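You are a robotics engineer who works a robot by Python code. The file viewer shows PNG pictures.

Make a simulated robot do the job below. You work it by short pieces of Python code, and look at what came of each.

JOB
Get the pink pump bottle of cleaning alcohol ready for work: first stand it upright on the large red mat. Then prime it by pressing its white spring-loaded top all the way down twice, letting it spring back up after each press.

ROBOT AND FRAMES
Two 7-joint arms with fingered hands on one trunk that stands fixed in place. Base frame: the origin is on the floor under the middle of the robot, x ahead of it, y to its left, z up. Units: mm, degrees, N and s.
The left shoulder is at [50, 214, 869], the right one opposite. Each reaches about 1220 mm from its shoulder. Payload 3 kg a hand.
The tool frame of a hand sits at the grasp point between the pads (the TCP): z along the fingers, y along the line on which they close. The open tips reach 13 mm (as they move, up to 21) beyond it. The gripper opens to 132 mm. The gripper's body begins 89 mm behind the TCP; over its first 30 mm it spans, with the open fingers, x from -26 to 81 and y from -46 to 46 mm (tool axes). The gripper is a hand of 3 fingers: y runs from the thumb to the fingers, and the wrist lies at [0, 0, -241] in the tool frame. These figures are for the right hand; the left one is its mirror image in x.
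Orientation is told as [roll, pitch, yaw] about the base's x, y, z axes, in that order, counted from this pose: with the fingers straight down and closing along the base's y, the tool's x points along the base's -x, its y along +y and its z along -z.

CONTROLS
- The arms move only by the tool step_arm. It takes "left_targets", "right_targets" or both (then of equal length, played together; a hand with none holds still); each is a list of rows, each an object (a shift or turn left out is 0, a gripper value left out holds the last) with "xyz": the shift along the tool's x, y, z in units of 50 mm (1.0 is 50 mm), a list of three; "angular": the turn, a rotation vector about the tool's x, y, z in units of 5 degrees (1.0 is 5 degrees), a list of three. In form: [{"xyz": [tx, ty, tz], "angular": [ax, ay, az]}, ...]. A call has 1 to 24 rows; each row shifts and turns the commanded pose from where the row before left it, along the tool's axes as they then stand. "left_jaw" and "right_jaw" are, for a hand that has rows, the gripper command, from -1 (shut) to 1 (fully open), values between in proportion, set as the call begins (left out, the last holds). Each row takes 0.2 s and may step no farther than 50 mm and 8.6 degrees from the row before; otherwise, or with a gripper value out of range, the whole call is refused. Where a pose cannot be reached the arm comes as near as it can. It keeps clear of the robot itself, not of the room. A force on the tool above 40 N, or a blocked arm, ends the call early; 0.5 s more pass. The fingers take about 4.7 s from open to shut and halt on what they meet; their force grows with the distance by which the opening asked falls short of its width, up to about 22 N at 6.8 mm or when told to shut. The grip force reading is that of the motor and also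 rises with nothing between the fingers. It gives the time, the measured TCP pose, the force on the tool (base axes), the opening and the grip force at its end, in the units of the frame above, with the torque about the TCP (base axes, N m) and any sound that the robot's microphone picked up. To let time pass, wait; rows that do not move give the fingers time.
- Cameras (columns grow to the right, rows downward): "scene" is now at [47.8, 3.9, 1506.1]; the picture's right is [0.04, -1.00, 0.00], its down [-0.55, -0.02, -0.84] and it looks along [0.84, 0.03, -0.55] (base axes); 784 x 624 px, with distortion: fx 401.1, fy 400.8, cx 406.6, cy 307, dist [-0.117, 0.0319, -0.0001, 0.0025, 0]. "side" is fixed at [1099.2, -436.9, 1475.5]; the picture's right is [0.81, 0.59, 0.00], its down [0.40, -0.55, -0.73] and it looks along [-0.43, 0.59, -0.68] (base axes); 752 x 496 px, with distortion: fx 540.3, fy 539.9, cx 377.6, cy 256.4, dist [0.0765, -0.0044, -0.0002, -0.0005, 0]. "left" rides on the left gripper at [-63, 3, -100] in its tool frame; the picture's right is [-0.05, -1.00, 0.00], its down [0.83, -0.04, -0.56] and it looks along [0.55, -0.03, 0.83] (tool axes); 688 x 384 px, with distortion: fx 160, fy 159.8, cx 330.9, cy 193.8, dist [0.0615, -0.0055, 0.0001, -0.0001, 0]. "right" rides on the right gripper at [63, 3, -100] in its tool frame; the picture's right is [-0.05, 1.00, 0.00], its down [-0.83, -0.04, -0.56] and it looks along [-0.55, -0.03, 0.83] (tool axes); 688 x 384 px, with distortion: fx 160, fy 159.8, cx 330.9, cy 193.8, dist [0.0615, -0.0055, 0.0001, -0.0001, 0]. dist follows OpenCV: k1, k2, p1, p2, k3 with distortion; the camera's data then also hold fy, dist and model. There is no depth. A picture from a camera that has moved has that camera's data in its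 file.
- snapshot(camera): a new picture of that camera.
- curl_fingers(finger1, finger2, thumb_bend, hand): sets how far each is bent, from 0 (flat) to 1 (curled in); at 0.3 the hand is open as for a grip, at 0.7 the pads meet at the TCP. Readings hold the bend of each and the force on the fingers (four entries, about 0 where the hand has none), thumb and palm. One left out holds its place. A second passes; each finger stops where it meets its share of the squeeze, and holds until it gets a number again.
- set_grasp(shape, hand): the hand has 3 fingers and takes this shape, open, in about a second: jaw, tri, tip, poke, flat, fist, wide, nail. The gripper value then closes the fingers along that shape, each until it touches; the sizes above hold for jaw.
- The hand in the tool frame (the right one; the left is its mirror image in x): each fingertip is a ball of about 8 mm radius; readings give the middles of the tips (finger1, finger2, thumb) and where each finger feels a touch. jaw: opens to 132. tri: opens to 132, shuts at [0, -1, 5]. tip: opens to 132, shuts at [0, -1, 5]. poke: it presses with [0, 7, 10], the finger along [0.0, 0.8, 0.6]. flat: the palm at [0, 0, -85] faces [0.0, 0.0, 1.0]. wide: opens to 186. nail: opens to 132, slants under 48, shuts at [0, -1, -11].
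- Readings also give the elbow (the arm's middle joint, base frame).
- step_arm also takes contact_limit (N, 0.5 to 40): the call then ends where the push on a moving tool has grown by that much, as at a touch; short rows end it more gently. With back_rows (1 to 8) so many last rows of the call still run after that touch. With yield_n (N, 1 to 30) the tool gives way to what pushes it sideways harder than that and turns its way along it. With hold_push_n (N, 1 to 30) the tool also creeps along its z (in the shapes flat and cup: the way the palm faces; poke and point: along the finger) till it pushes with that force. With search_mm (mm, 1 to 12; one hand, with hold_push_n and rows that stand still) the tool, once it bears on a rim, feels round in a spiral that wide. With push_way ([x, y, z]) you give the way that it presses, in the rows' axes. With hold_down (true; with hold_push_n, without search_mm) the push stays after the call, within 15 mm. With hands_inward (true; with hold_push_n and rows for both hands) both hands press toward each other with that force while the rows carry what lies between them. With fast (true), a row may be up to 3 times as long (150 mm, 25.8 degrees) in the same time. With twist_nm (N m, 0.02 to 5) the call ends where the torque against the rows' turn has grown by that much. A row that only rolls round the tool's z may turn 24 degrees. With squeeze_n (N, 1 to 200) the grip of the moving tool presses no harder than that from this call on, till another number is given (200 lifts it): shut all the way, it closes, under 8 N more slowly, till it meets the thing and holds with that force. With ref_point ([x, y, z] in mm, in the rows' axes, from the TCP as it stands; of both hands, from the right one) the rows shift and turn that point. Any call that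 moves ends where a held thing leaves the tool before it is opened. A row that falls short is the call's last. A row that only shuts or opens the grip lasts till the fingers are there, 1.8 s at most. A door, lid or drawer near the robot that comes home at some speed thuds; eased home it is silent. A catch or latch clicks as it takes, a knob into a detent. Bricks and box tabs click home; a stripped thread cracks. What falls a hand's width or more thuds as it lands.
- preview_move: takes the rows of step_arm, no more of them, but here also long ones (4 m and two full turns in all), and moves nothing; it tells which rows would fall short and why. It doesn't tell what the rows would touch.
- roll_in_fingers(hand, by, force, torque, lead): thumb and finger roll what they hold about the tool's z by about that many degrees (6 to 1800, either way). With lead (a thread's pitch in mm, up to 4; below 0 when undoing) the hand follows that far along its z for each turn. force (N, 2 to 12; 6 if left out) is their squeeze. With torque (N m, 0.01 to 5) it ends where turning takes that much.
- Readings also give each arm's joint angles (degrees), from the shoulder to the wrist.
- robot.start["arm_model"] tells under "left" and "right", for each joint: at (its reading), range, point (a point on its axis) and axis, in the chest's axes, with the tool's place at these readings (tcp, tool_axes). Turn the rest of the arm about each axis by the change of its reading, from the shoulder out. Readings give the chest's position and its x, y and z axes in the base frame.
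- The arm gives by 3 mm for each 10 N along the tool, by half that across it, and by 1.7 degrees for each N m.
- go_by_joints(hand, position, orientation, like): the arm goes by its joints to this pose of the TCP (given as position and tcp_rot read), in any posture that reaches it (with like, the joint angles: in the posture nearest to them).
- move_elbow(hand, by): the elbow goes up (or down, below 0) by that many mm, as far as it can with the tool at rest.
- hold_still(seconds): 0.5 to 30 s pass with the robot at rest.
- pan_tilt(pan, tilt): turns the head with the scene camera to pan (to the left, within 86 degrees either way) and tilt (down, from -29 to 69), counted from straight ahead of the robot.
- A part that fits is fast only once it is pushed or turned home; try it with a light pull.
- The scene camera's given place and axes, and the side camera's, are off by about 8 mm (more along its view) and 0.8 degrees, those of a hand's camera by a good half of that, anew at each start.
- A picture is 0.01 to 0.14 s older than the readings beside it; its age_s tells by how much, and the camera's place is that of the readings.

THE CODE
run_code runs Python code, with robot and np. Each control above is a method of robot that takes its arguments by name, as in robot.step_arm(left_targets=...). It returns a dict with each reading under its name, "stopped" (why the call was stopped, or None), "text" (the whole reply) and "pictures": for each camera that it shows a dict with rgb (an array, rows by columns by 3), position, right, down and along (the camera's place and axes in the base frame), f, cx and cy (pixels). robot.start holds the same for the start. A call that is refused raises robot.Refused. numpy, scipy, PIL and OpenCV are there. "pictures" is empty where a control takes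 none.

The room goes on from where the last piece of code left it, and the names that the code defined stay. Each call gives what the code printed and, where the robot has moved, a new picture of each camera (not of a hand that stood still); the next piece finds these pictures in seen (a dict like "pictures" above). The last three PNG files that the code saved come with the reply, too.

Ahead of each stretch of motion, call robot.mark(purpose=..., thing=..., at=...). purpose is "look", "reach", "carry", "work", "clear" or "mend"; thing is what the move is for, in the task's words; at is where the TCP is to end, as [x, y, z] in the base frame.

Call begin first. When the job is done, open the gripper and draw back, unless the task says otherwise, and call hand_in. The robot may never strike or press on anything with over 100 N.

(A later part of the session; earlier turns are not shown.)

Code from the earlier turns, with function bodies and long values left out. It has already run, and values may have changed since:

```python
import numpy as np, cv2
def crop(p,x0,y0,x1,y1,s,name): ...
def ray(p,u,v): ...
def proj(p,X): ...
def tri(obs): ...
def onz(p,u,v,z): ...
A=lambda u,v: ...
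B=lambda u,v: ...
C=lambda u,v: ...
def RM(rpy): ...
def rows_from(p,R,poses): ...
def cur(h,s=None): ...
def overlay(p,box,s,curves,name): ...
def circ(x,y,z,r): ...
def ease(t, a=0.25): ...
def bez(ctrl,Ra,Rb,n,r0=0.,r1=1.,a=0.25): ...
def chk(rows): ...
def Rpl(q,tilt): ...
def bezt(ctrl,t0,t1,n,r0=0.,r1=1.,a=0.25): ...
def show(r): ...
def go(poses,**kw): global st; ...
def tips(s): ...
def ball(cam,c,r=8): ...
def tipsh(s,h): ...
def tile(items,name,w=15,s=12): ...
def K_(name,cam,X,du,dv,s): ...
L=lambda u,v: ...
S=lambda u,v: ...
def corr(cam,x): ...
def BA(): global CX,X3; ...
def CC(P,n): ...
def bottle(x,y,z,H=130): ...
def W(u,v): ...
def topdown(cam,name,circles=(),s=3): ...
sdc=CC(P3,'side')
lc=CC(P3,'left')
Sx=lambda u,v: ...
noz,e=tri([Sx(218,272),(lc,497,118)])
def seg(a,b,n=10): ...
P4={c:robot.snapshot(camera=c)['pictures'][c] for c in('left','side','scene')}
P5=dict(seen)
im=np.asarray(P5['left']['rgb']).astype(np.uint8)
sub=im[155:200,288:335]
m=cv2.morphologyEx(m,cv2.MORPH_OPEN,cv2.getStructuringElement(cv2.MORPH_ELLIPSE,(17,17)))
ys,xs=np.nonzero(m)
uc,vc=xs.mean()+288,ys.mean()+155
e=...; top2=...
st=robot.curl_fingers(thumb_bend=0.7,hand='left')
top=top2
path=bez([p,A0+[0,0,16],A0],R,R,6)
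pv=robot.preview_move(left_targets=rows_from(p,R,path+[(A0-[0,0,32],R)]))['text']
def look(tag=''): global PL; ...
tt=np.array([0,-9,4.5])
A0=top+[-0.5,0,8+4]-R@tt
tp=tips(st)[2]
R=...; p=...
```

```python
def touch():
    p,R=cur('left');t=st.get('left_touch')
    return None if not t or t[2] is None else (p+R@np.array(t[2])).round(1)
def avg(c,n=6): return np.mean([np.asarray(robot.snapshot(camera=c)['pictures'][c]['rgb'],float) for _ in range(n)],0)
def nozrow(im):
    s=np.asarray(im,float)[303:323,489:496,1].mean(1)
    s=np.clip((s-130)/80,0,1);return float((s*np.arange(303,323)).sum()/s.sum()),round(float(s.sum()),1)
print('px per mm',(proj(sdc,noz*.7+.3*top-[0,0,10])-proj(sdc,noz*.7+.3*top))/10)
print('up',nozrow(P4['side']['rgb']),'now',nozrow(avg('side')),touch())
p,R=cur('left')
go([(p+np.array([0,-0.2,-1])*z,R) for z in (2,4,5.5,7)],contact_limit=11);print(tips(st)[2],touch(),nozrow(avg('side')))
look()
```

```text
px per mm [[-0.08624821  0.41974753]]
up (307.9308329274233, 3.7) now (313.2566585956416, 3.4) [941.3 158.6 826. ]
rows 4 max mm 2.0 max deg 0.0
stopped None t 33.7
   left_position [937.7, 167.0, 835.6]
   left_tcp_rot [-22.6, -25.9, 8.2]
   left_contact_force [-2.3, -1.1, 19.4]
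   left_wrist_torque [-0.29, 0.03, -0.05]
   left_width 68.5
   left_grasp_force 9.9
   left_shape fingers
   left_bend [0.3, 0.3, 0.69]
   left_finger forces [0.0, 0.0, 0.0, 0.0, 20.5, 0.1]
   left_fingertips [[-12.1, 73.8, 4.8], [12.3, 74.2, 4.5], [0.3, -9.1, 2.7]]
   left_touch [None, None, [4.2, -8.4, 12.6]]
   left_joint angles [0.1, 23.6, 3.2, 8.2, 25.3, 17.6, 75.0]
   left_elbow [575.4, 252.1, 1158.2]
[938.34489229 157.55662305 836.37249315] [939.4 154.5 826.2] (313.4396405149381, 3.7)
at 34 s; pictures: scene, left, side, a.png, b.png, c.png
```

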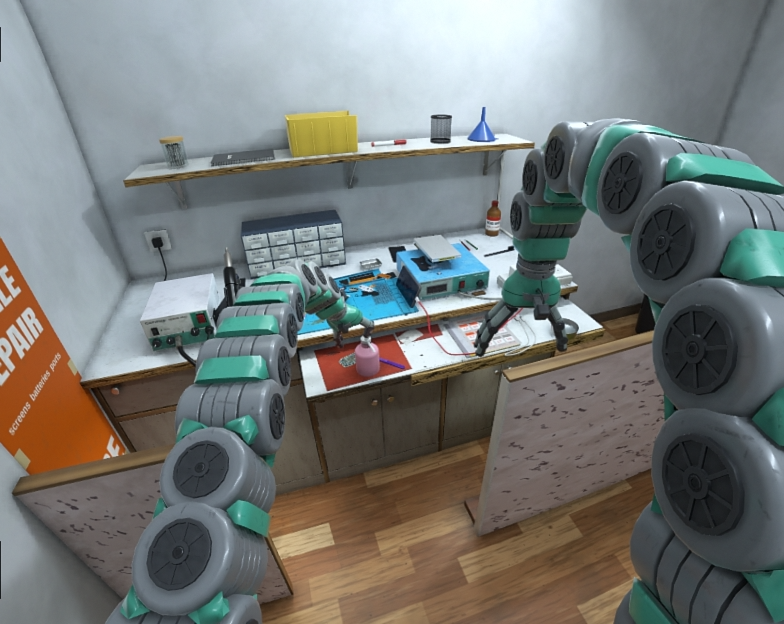

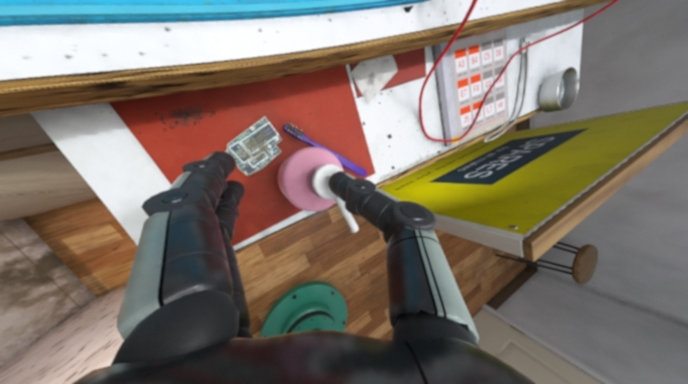

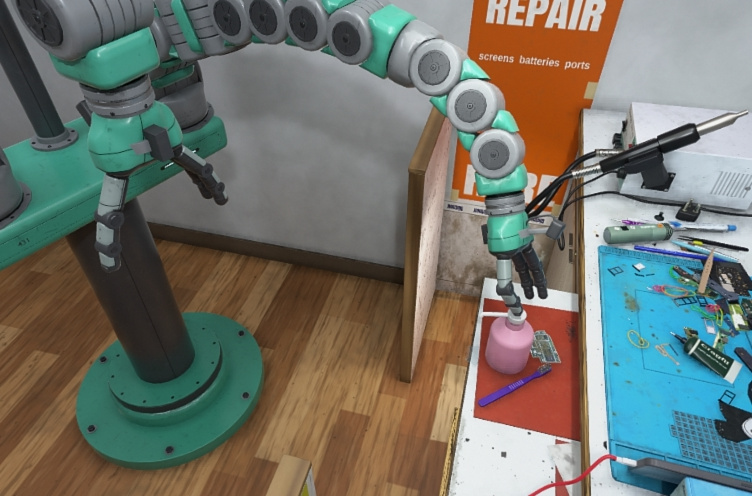

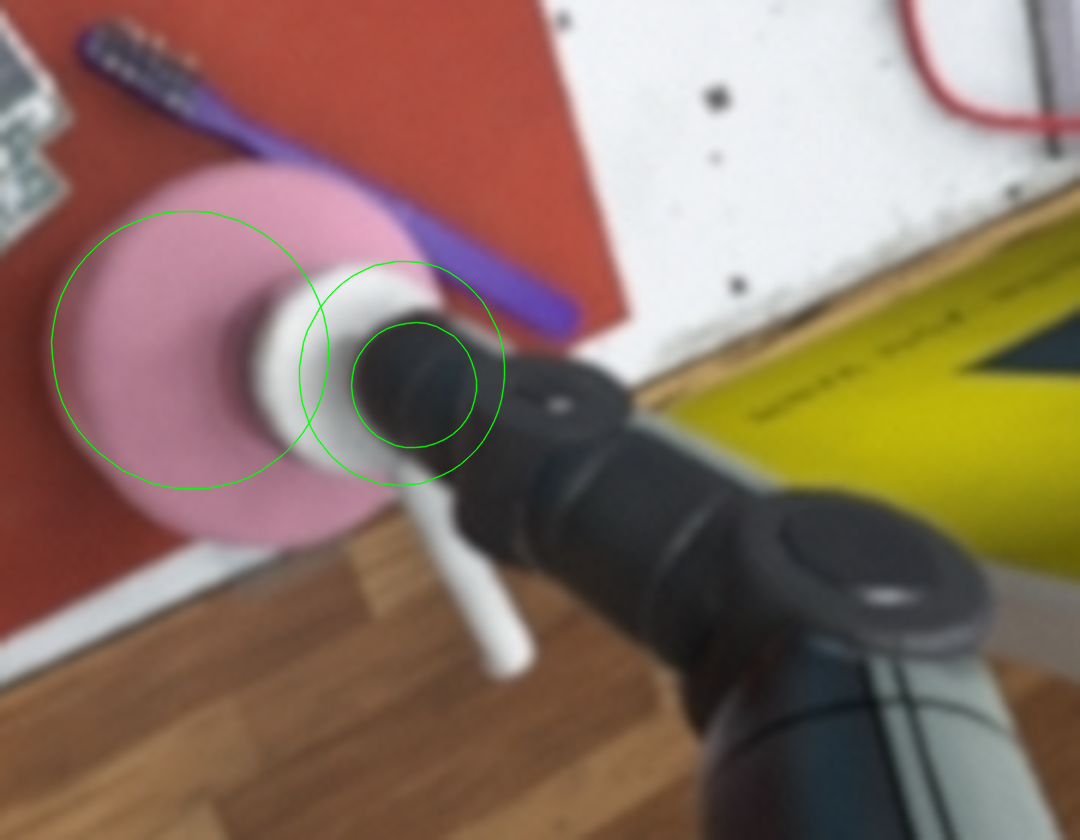

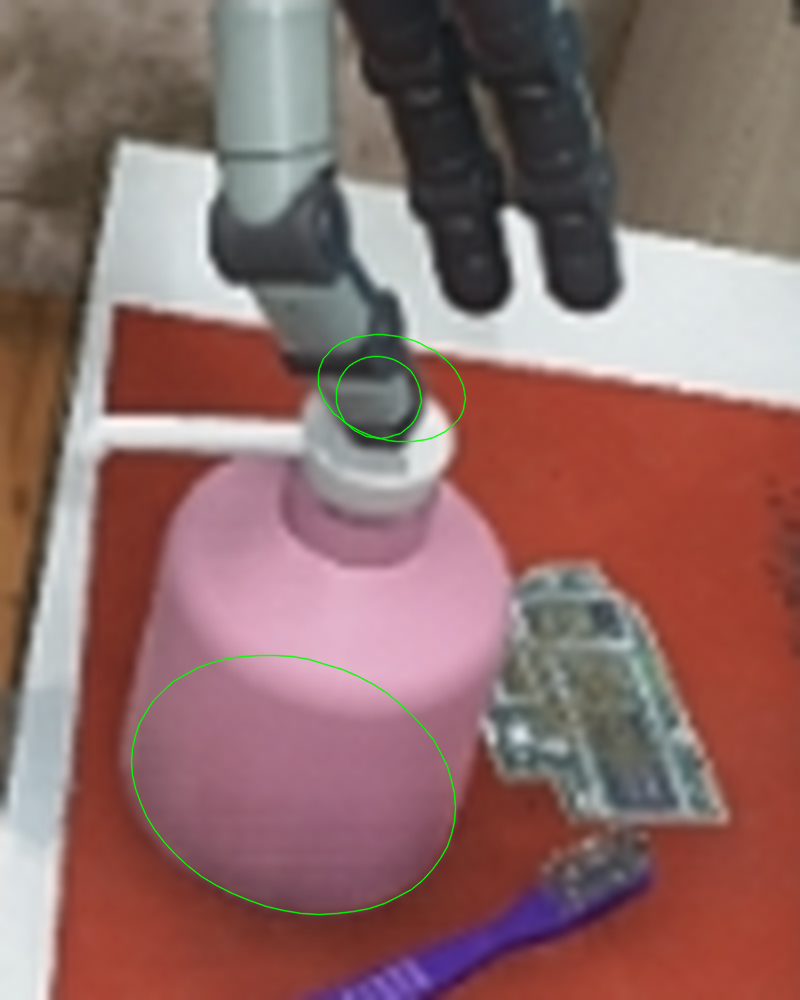

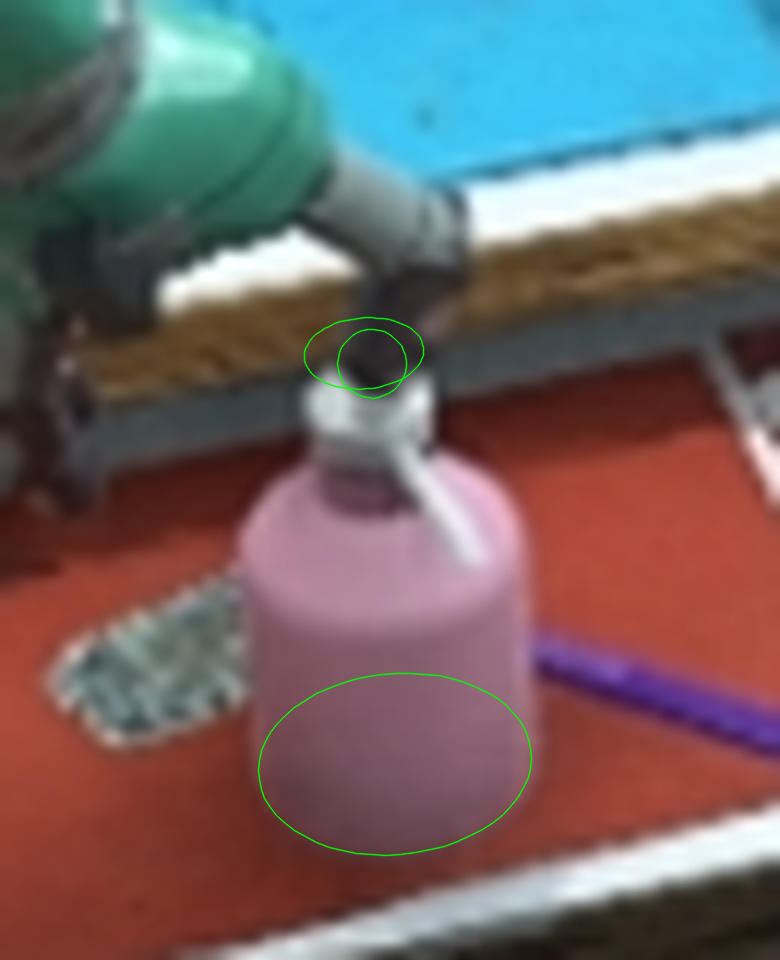

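```python
p,R=cur('left')
go([(p+np.array([0,0.07,1])*z,R) for z in (4,10,17,22,25)])
nr=nozrow(avg('side'));print('after lift',tips(st)[2],touch(),nr)
crop(robot.snapshot(camera='side')['pictures']['side'],470,260,570,385,6,'up.png')
if abs(nr[0]-307.93)<0.35 and touch() is None and np.linalg.norm(tips(st)[2][:2]-top[:2])<5:
    p,R=cur('left')
    go([(p-[0,0,z],R) for z in (3,7,11,15,18.5,21.5,23.5,24.5)],contact_limit=24)
    print('second press',tips(st)[2],touch(),nozrow(avg('side')))
    crop(robot.snapshot(camera='side')['pictures']['side'],470,260,570,385,6,'down.png')
```

```text
rows 5 max mm 7.0 max deg 0.0
stopped None t 35.1
   left_position [940.9, 169.5, 852.8]
   left_tcp_rot [-22.2, -25.4, 7.9]
   left_contact_force [0.5, 0.5, -0.6]
   left_wrist_torque [0.01, 0.0, -0.01]
   left_width 65.9
   left_grasp_force 0.2
   left_shape fingers
   left_bend [0.3, 0.3, 0.72]
   left_finger forces [0.0, 0.1, 0.1, 0.0, 0.1, 0.0]
   left_fingertips [[-12.1, 73.8, 4.8], [12.3, 74.2, 4.5], [0.0, -5.2, 1.4]]
   left_joint angles [0.1, 23.5, 3.1, 7.6, 23.7, 18.6, 76.9]
   left_elbow [572.2, 252.4, 1167.1]
after lift [941.35039108 164.16779416 853.40392777] None (308.0436568666935, 3.7)
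rows 8 max mm 4.0 max deg 0.0
stopped None t 37.0
   left_position [939.9, 169.3, 836.7]
   left_tcp_rot [-22.6, -25.9, 8.2]
   left_contact_force [0.1, 0.4, 17.3]
   left_wrist_torque [-0.19, -0.01, 0.0]
   left_width 66.4
   left_grasp_force 9.2
   left_shape fingers
   left_bend [0.3, 0.3, 0.73]
   left_finger forces [0.0, 0.0, 0.0, 0.1, 17.4, 0.1]
   left_fingertips [[-12.1, 73.8, 4.8], [12.3, 74.2, 4.5], [0.0, -5.2, 1.4]]
   left_touch [None, None, [5.8, -6.6, 12.0]]
   left_joint angles [-0.1, 23.7, 3.4, 8.0, 25.1, 17.7, 75.1]
   left_elbow [574.0, 250.8, 1158.7]
second press [940.35629337 163.9719008  837.3349451 ] [940.  158.5 826.5] (313.47794994040527, 3.7)
at 37 s; pictures: scene, side, up.png, down.png
```

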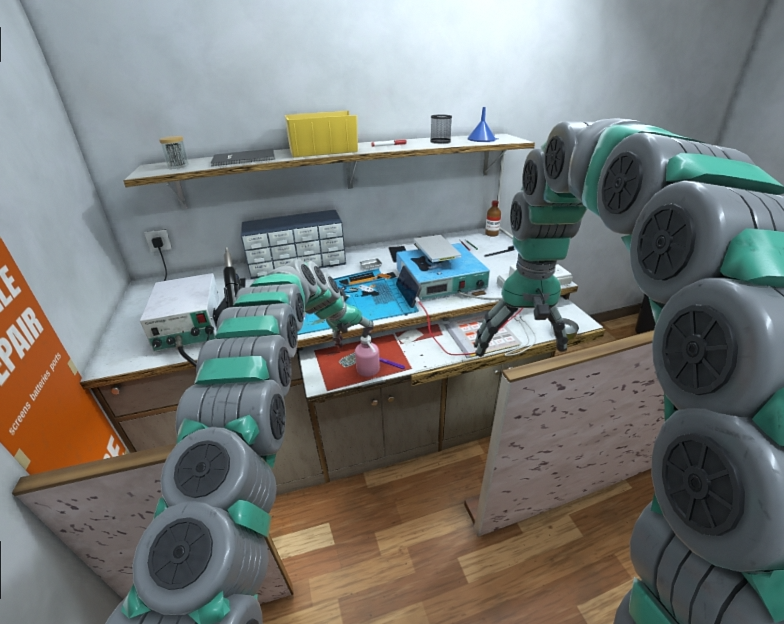

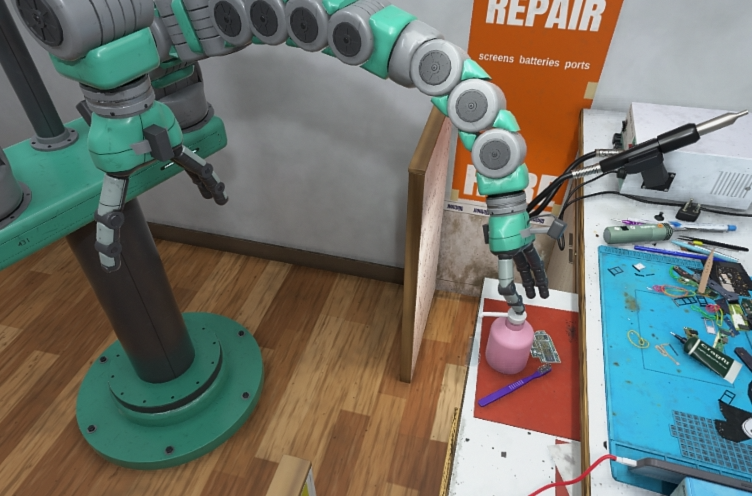

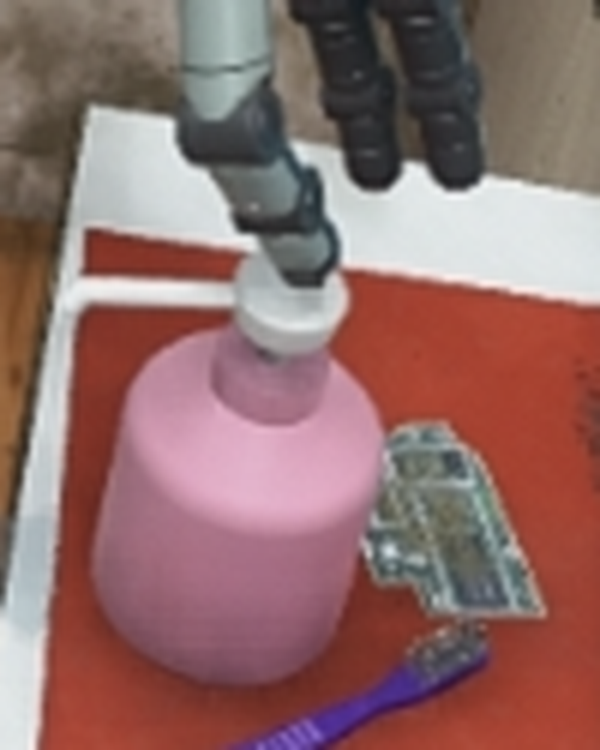

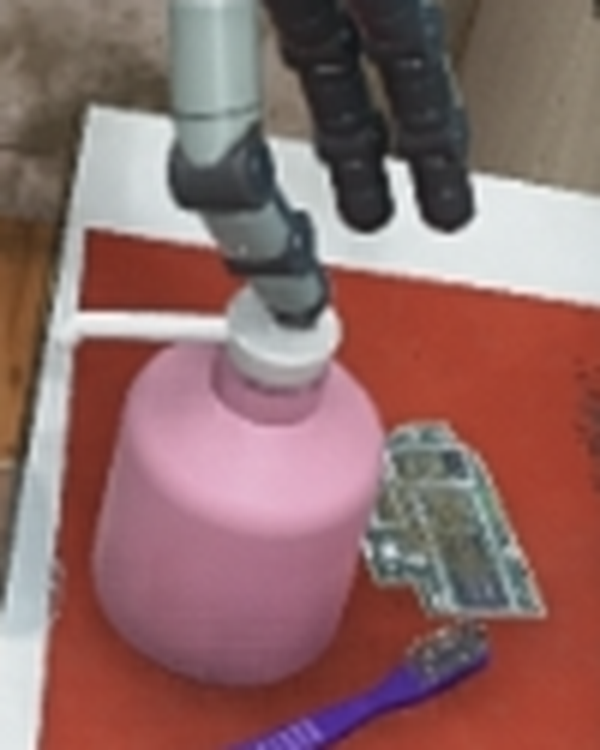

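```python
p,R=cur('left')
End=np.array([820,185,965.])
robot.mark(purpose='clear',thing='pink pump bottle',at=End.tolist())
go([(p+[0,0,z],R) for z in (4,11,20,30,40)])
p,R=cur('left')
path=bez([p,p+[-15,0,55],End],R,R,9)
pv=robot.preview_move(left_targets=rows_from(p,R,path))['text'];print(pv)
if pv.startswith('every row'):
    go(path,left_jaw=1)
print(nozrow(avg('side')))
PE={c:robot.snapshot(camera=c)['pictures'][c] for c in('left','side','scene')}
crop(PE['scene'],280,260,540,420,5,'a.png')
crop(PE['side'],420,260,680,496,4,'b.png')
```

```text
rows 5 max mm 10.0 max deg 0.0
stopped None t 38.5
   left_position [939.8, 168.5, 868.7]
   left_tcp_rot [-22.2, -25.4, 7.8]
   left_contact_force [0.0, 0.1, -0.5]
   left_wrist_torque [-0.03, 0.02, 0.02]
   left_width 65.5
   left_grasp_force 0.0
   left_shape fingers
   left_bend [0.3, 0.3, 0.72]
   left_finger forces [0.1, 0.0, 0.1, 0.0, 0.0, 0.1]
   left_fingertips [[-12.1, 73.8, 4.8], [12.3, 74.2, 4.5], [0.0, -5.2, 1.4]]
   left_joint angles [-0.2, 23.3, 3.3, 7.1, 23.0, 19.2, 78.1]
   left_elbow [573.0, 247.8, 1174.4]
every row is in reach
left fingertips at the last pose, as now bent (base frame): [[835.0, 255.0, 939.0], [813.0, 252.0, 929.0], [820.0, 179.0, 964.0]]
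rows 9 max mm 23.7 max deg 0.0
stopped None t 40.7
   left_position [820.0, 184.9, 964.8]
   left_tcp_rot [-22.2, -25.5, 8.0]
   left_contact_force [1.2, 0.7, 0.3]
   left_wrist_torque [0.01, 0.03, 0.01]
   left_width 131.3
   left_grasp_force 0.0
   left_shape jaw
   left_bend [0.3, 0.3, 0.3]
   left_finger forces [0.0, 0.0, 0.0, 0.0, 0.0, 0.0]
   left_fingertips [[-12.1, 73.8, 4.8], [12.3, 74.2, 4.5], [-0.2, -75.6, 4.4]]
   left_joint angles [0.9, 14.0, 4.9, 17.1, 21.4, 15.6, 72.1]
   left_elbow [463.1, 271.8, 1313.7]
(308.02412134665184, 4.0)
at 41 s; pictures: scene, left, side, a.png, b.png
```

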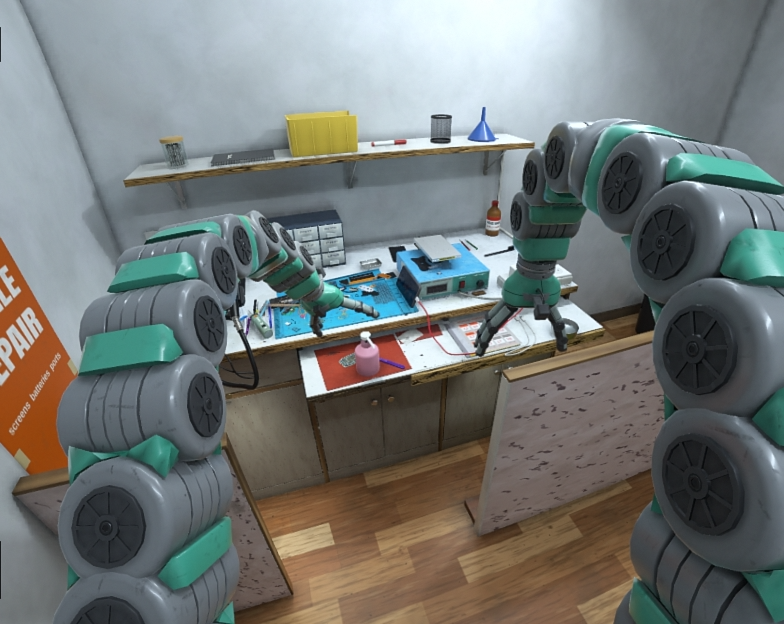

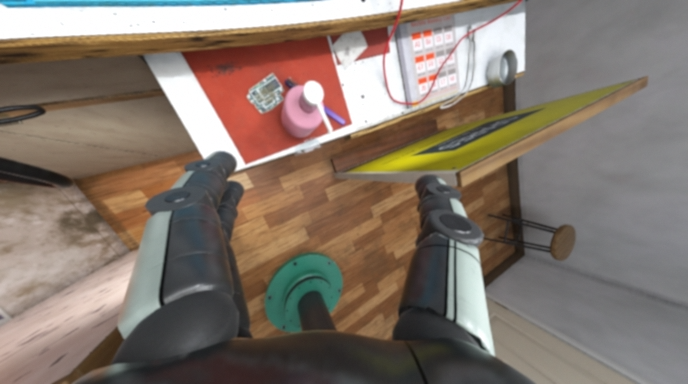

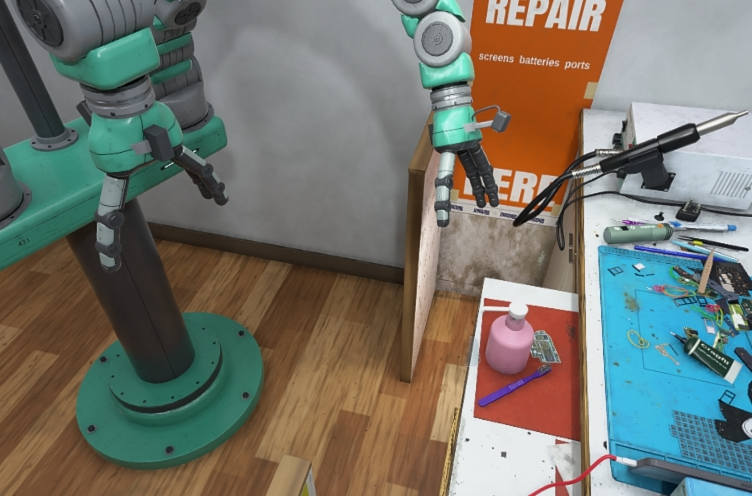

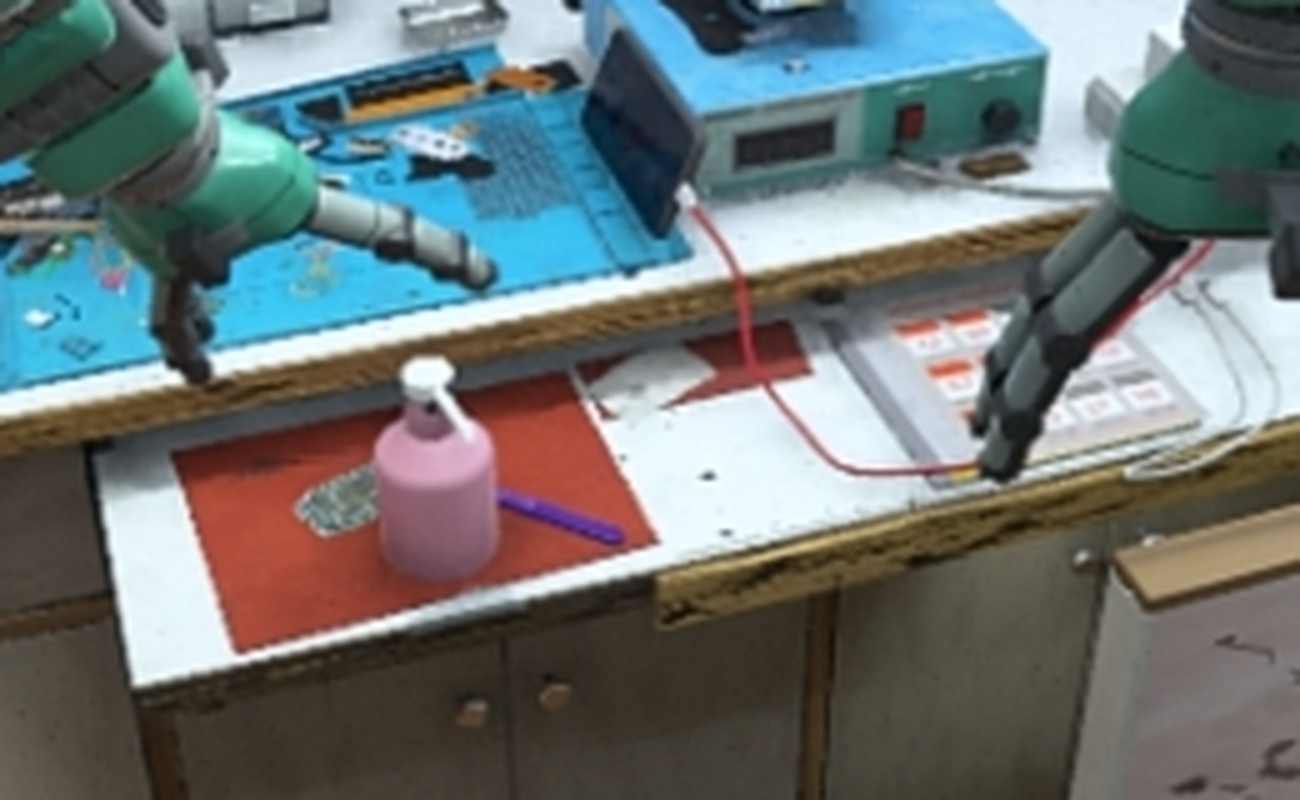

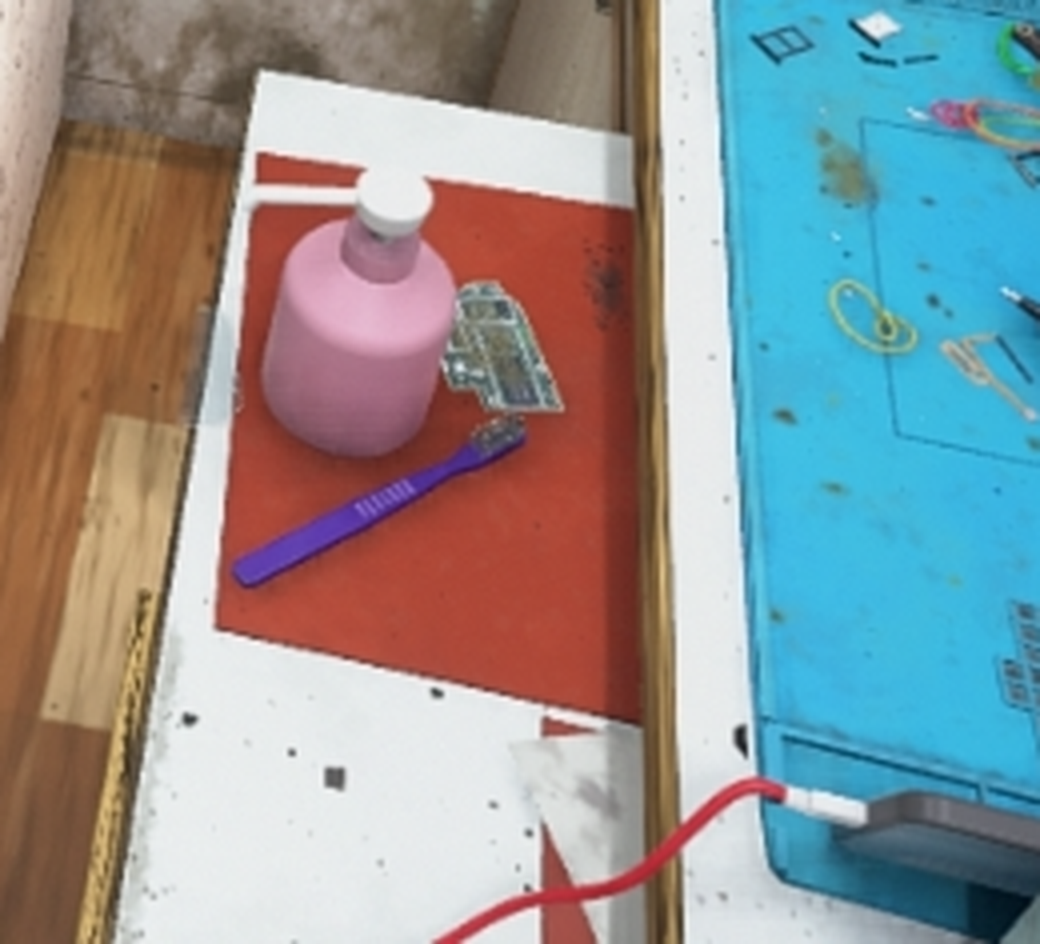

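Request:
hand_in()

```text
Handed in.
```

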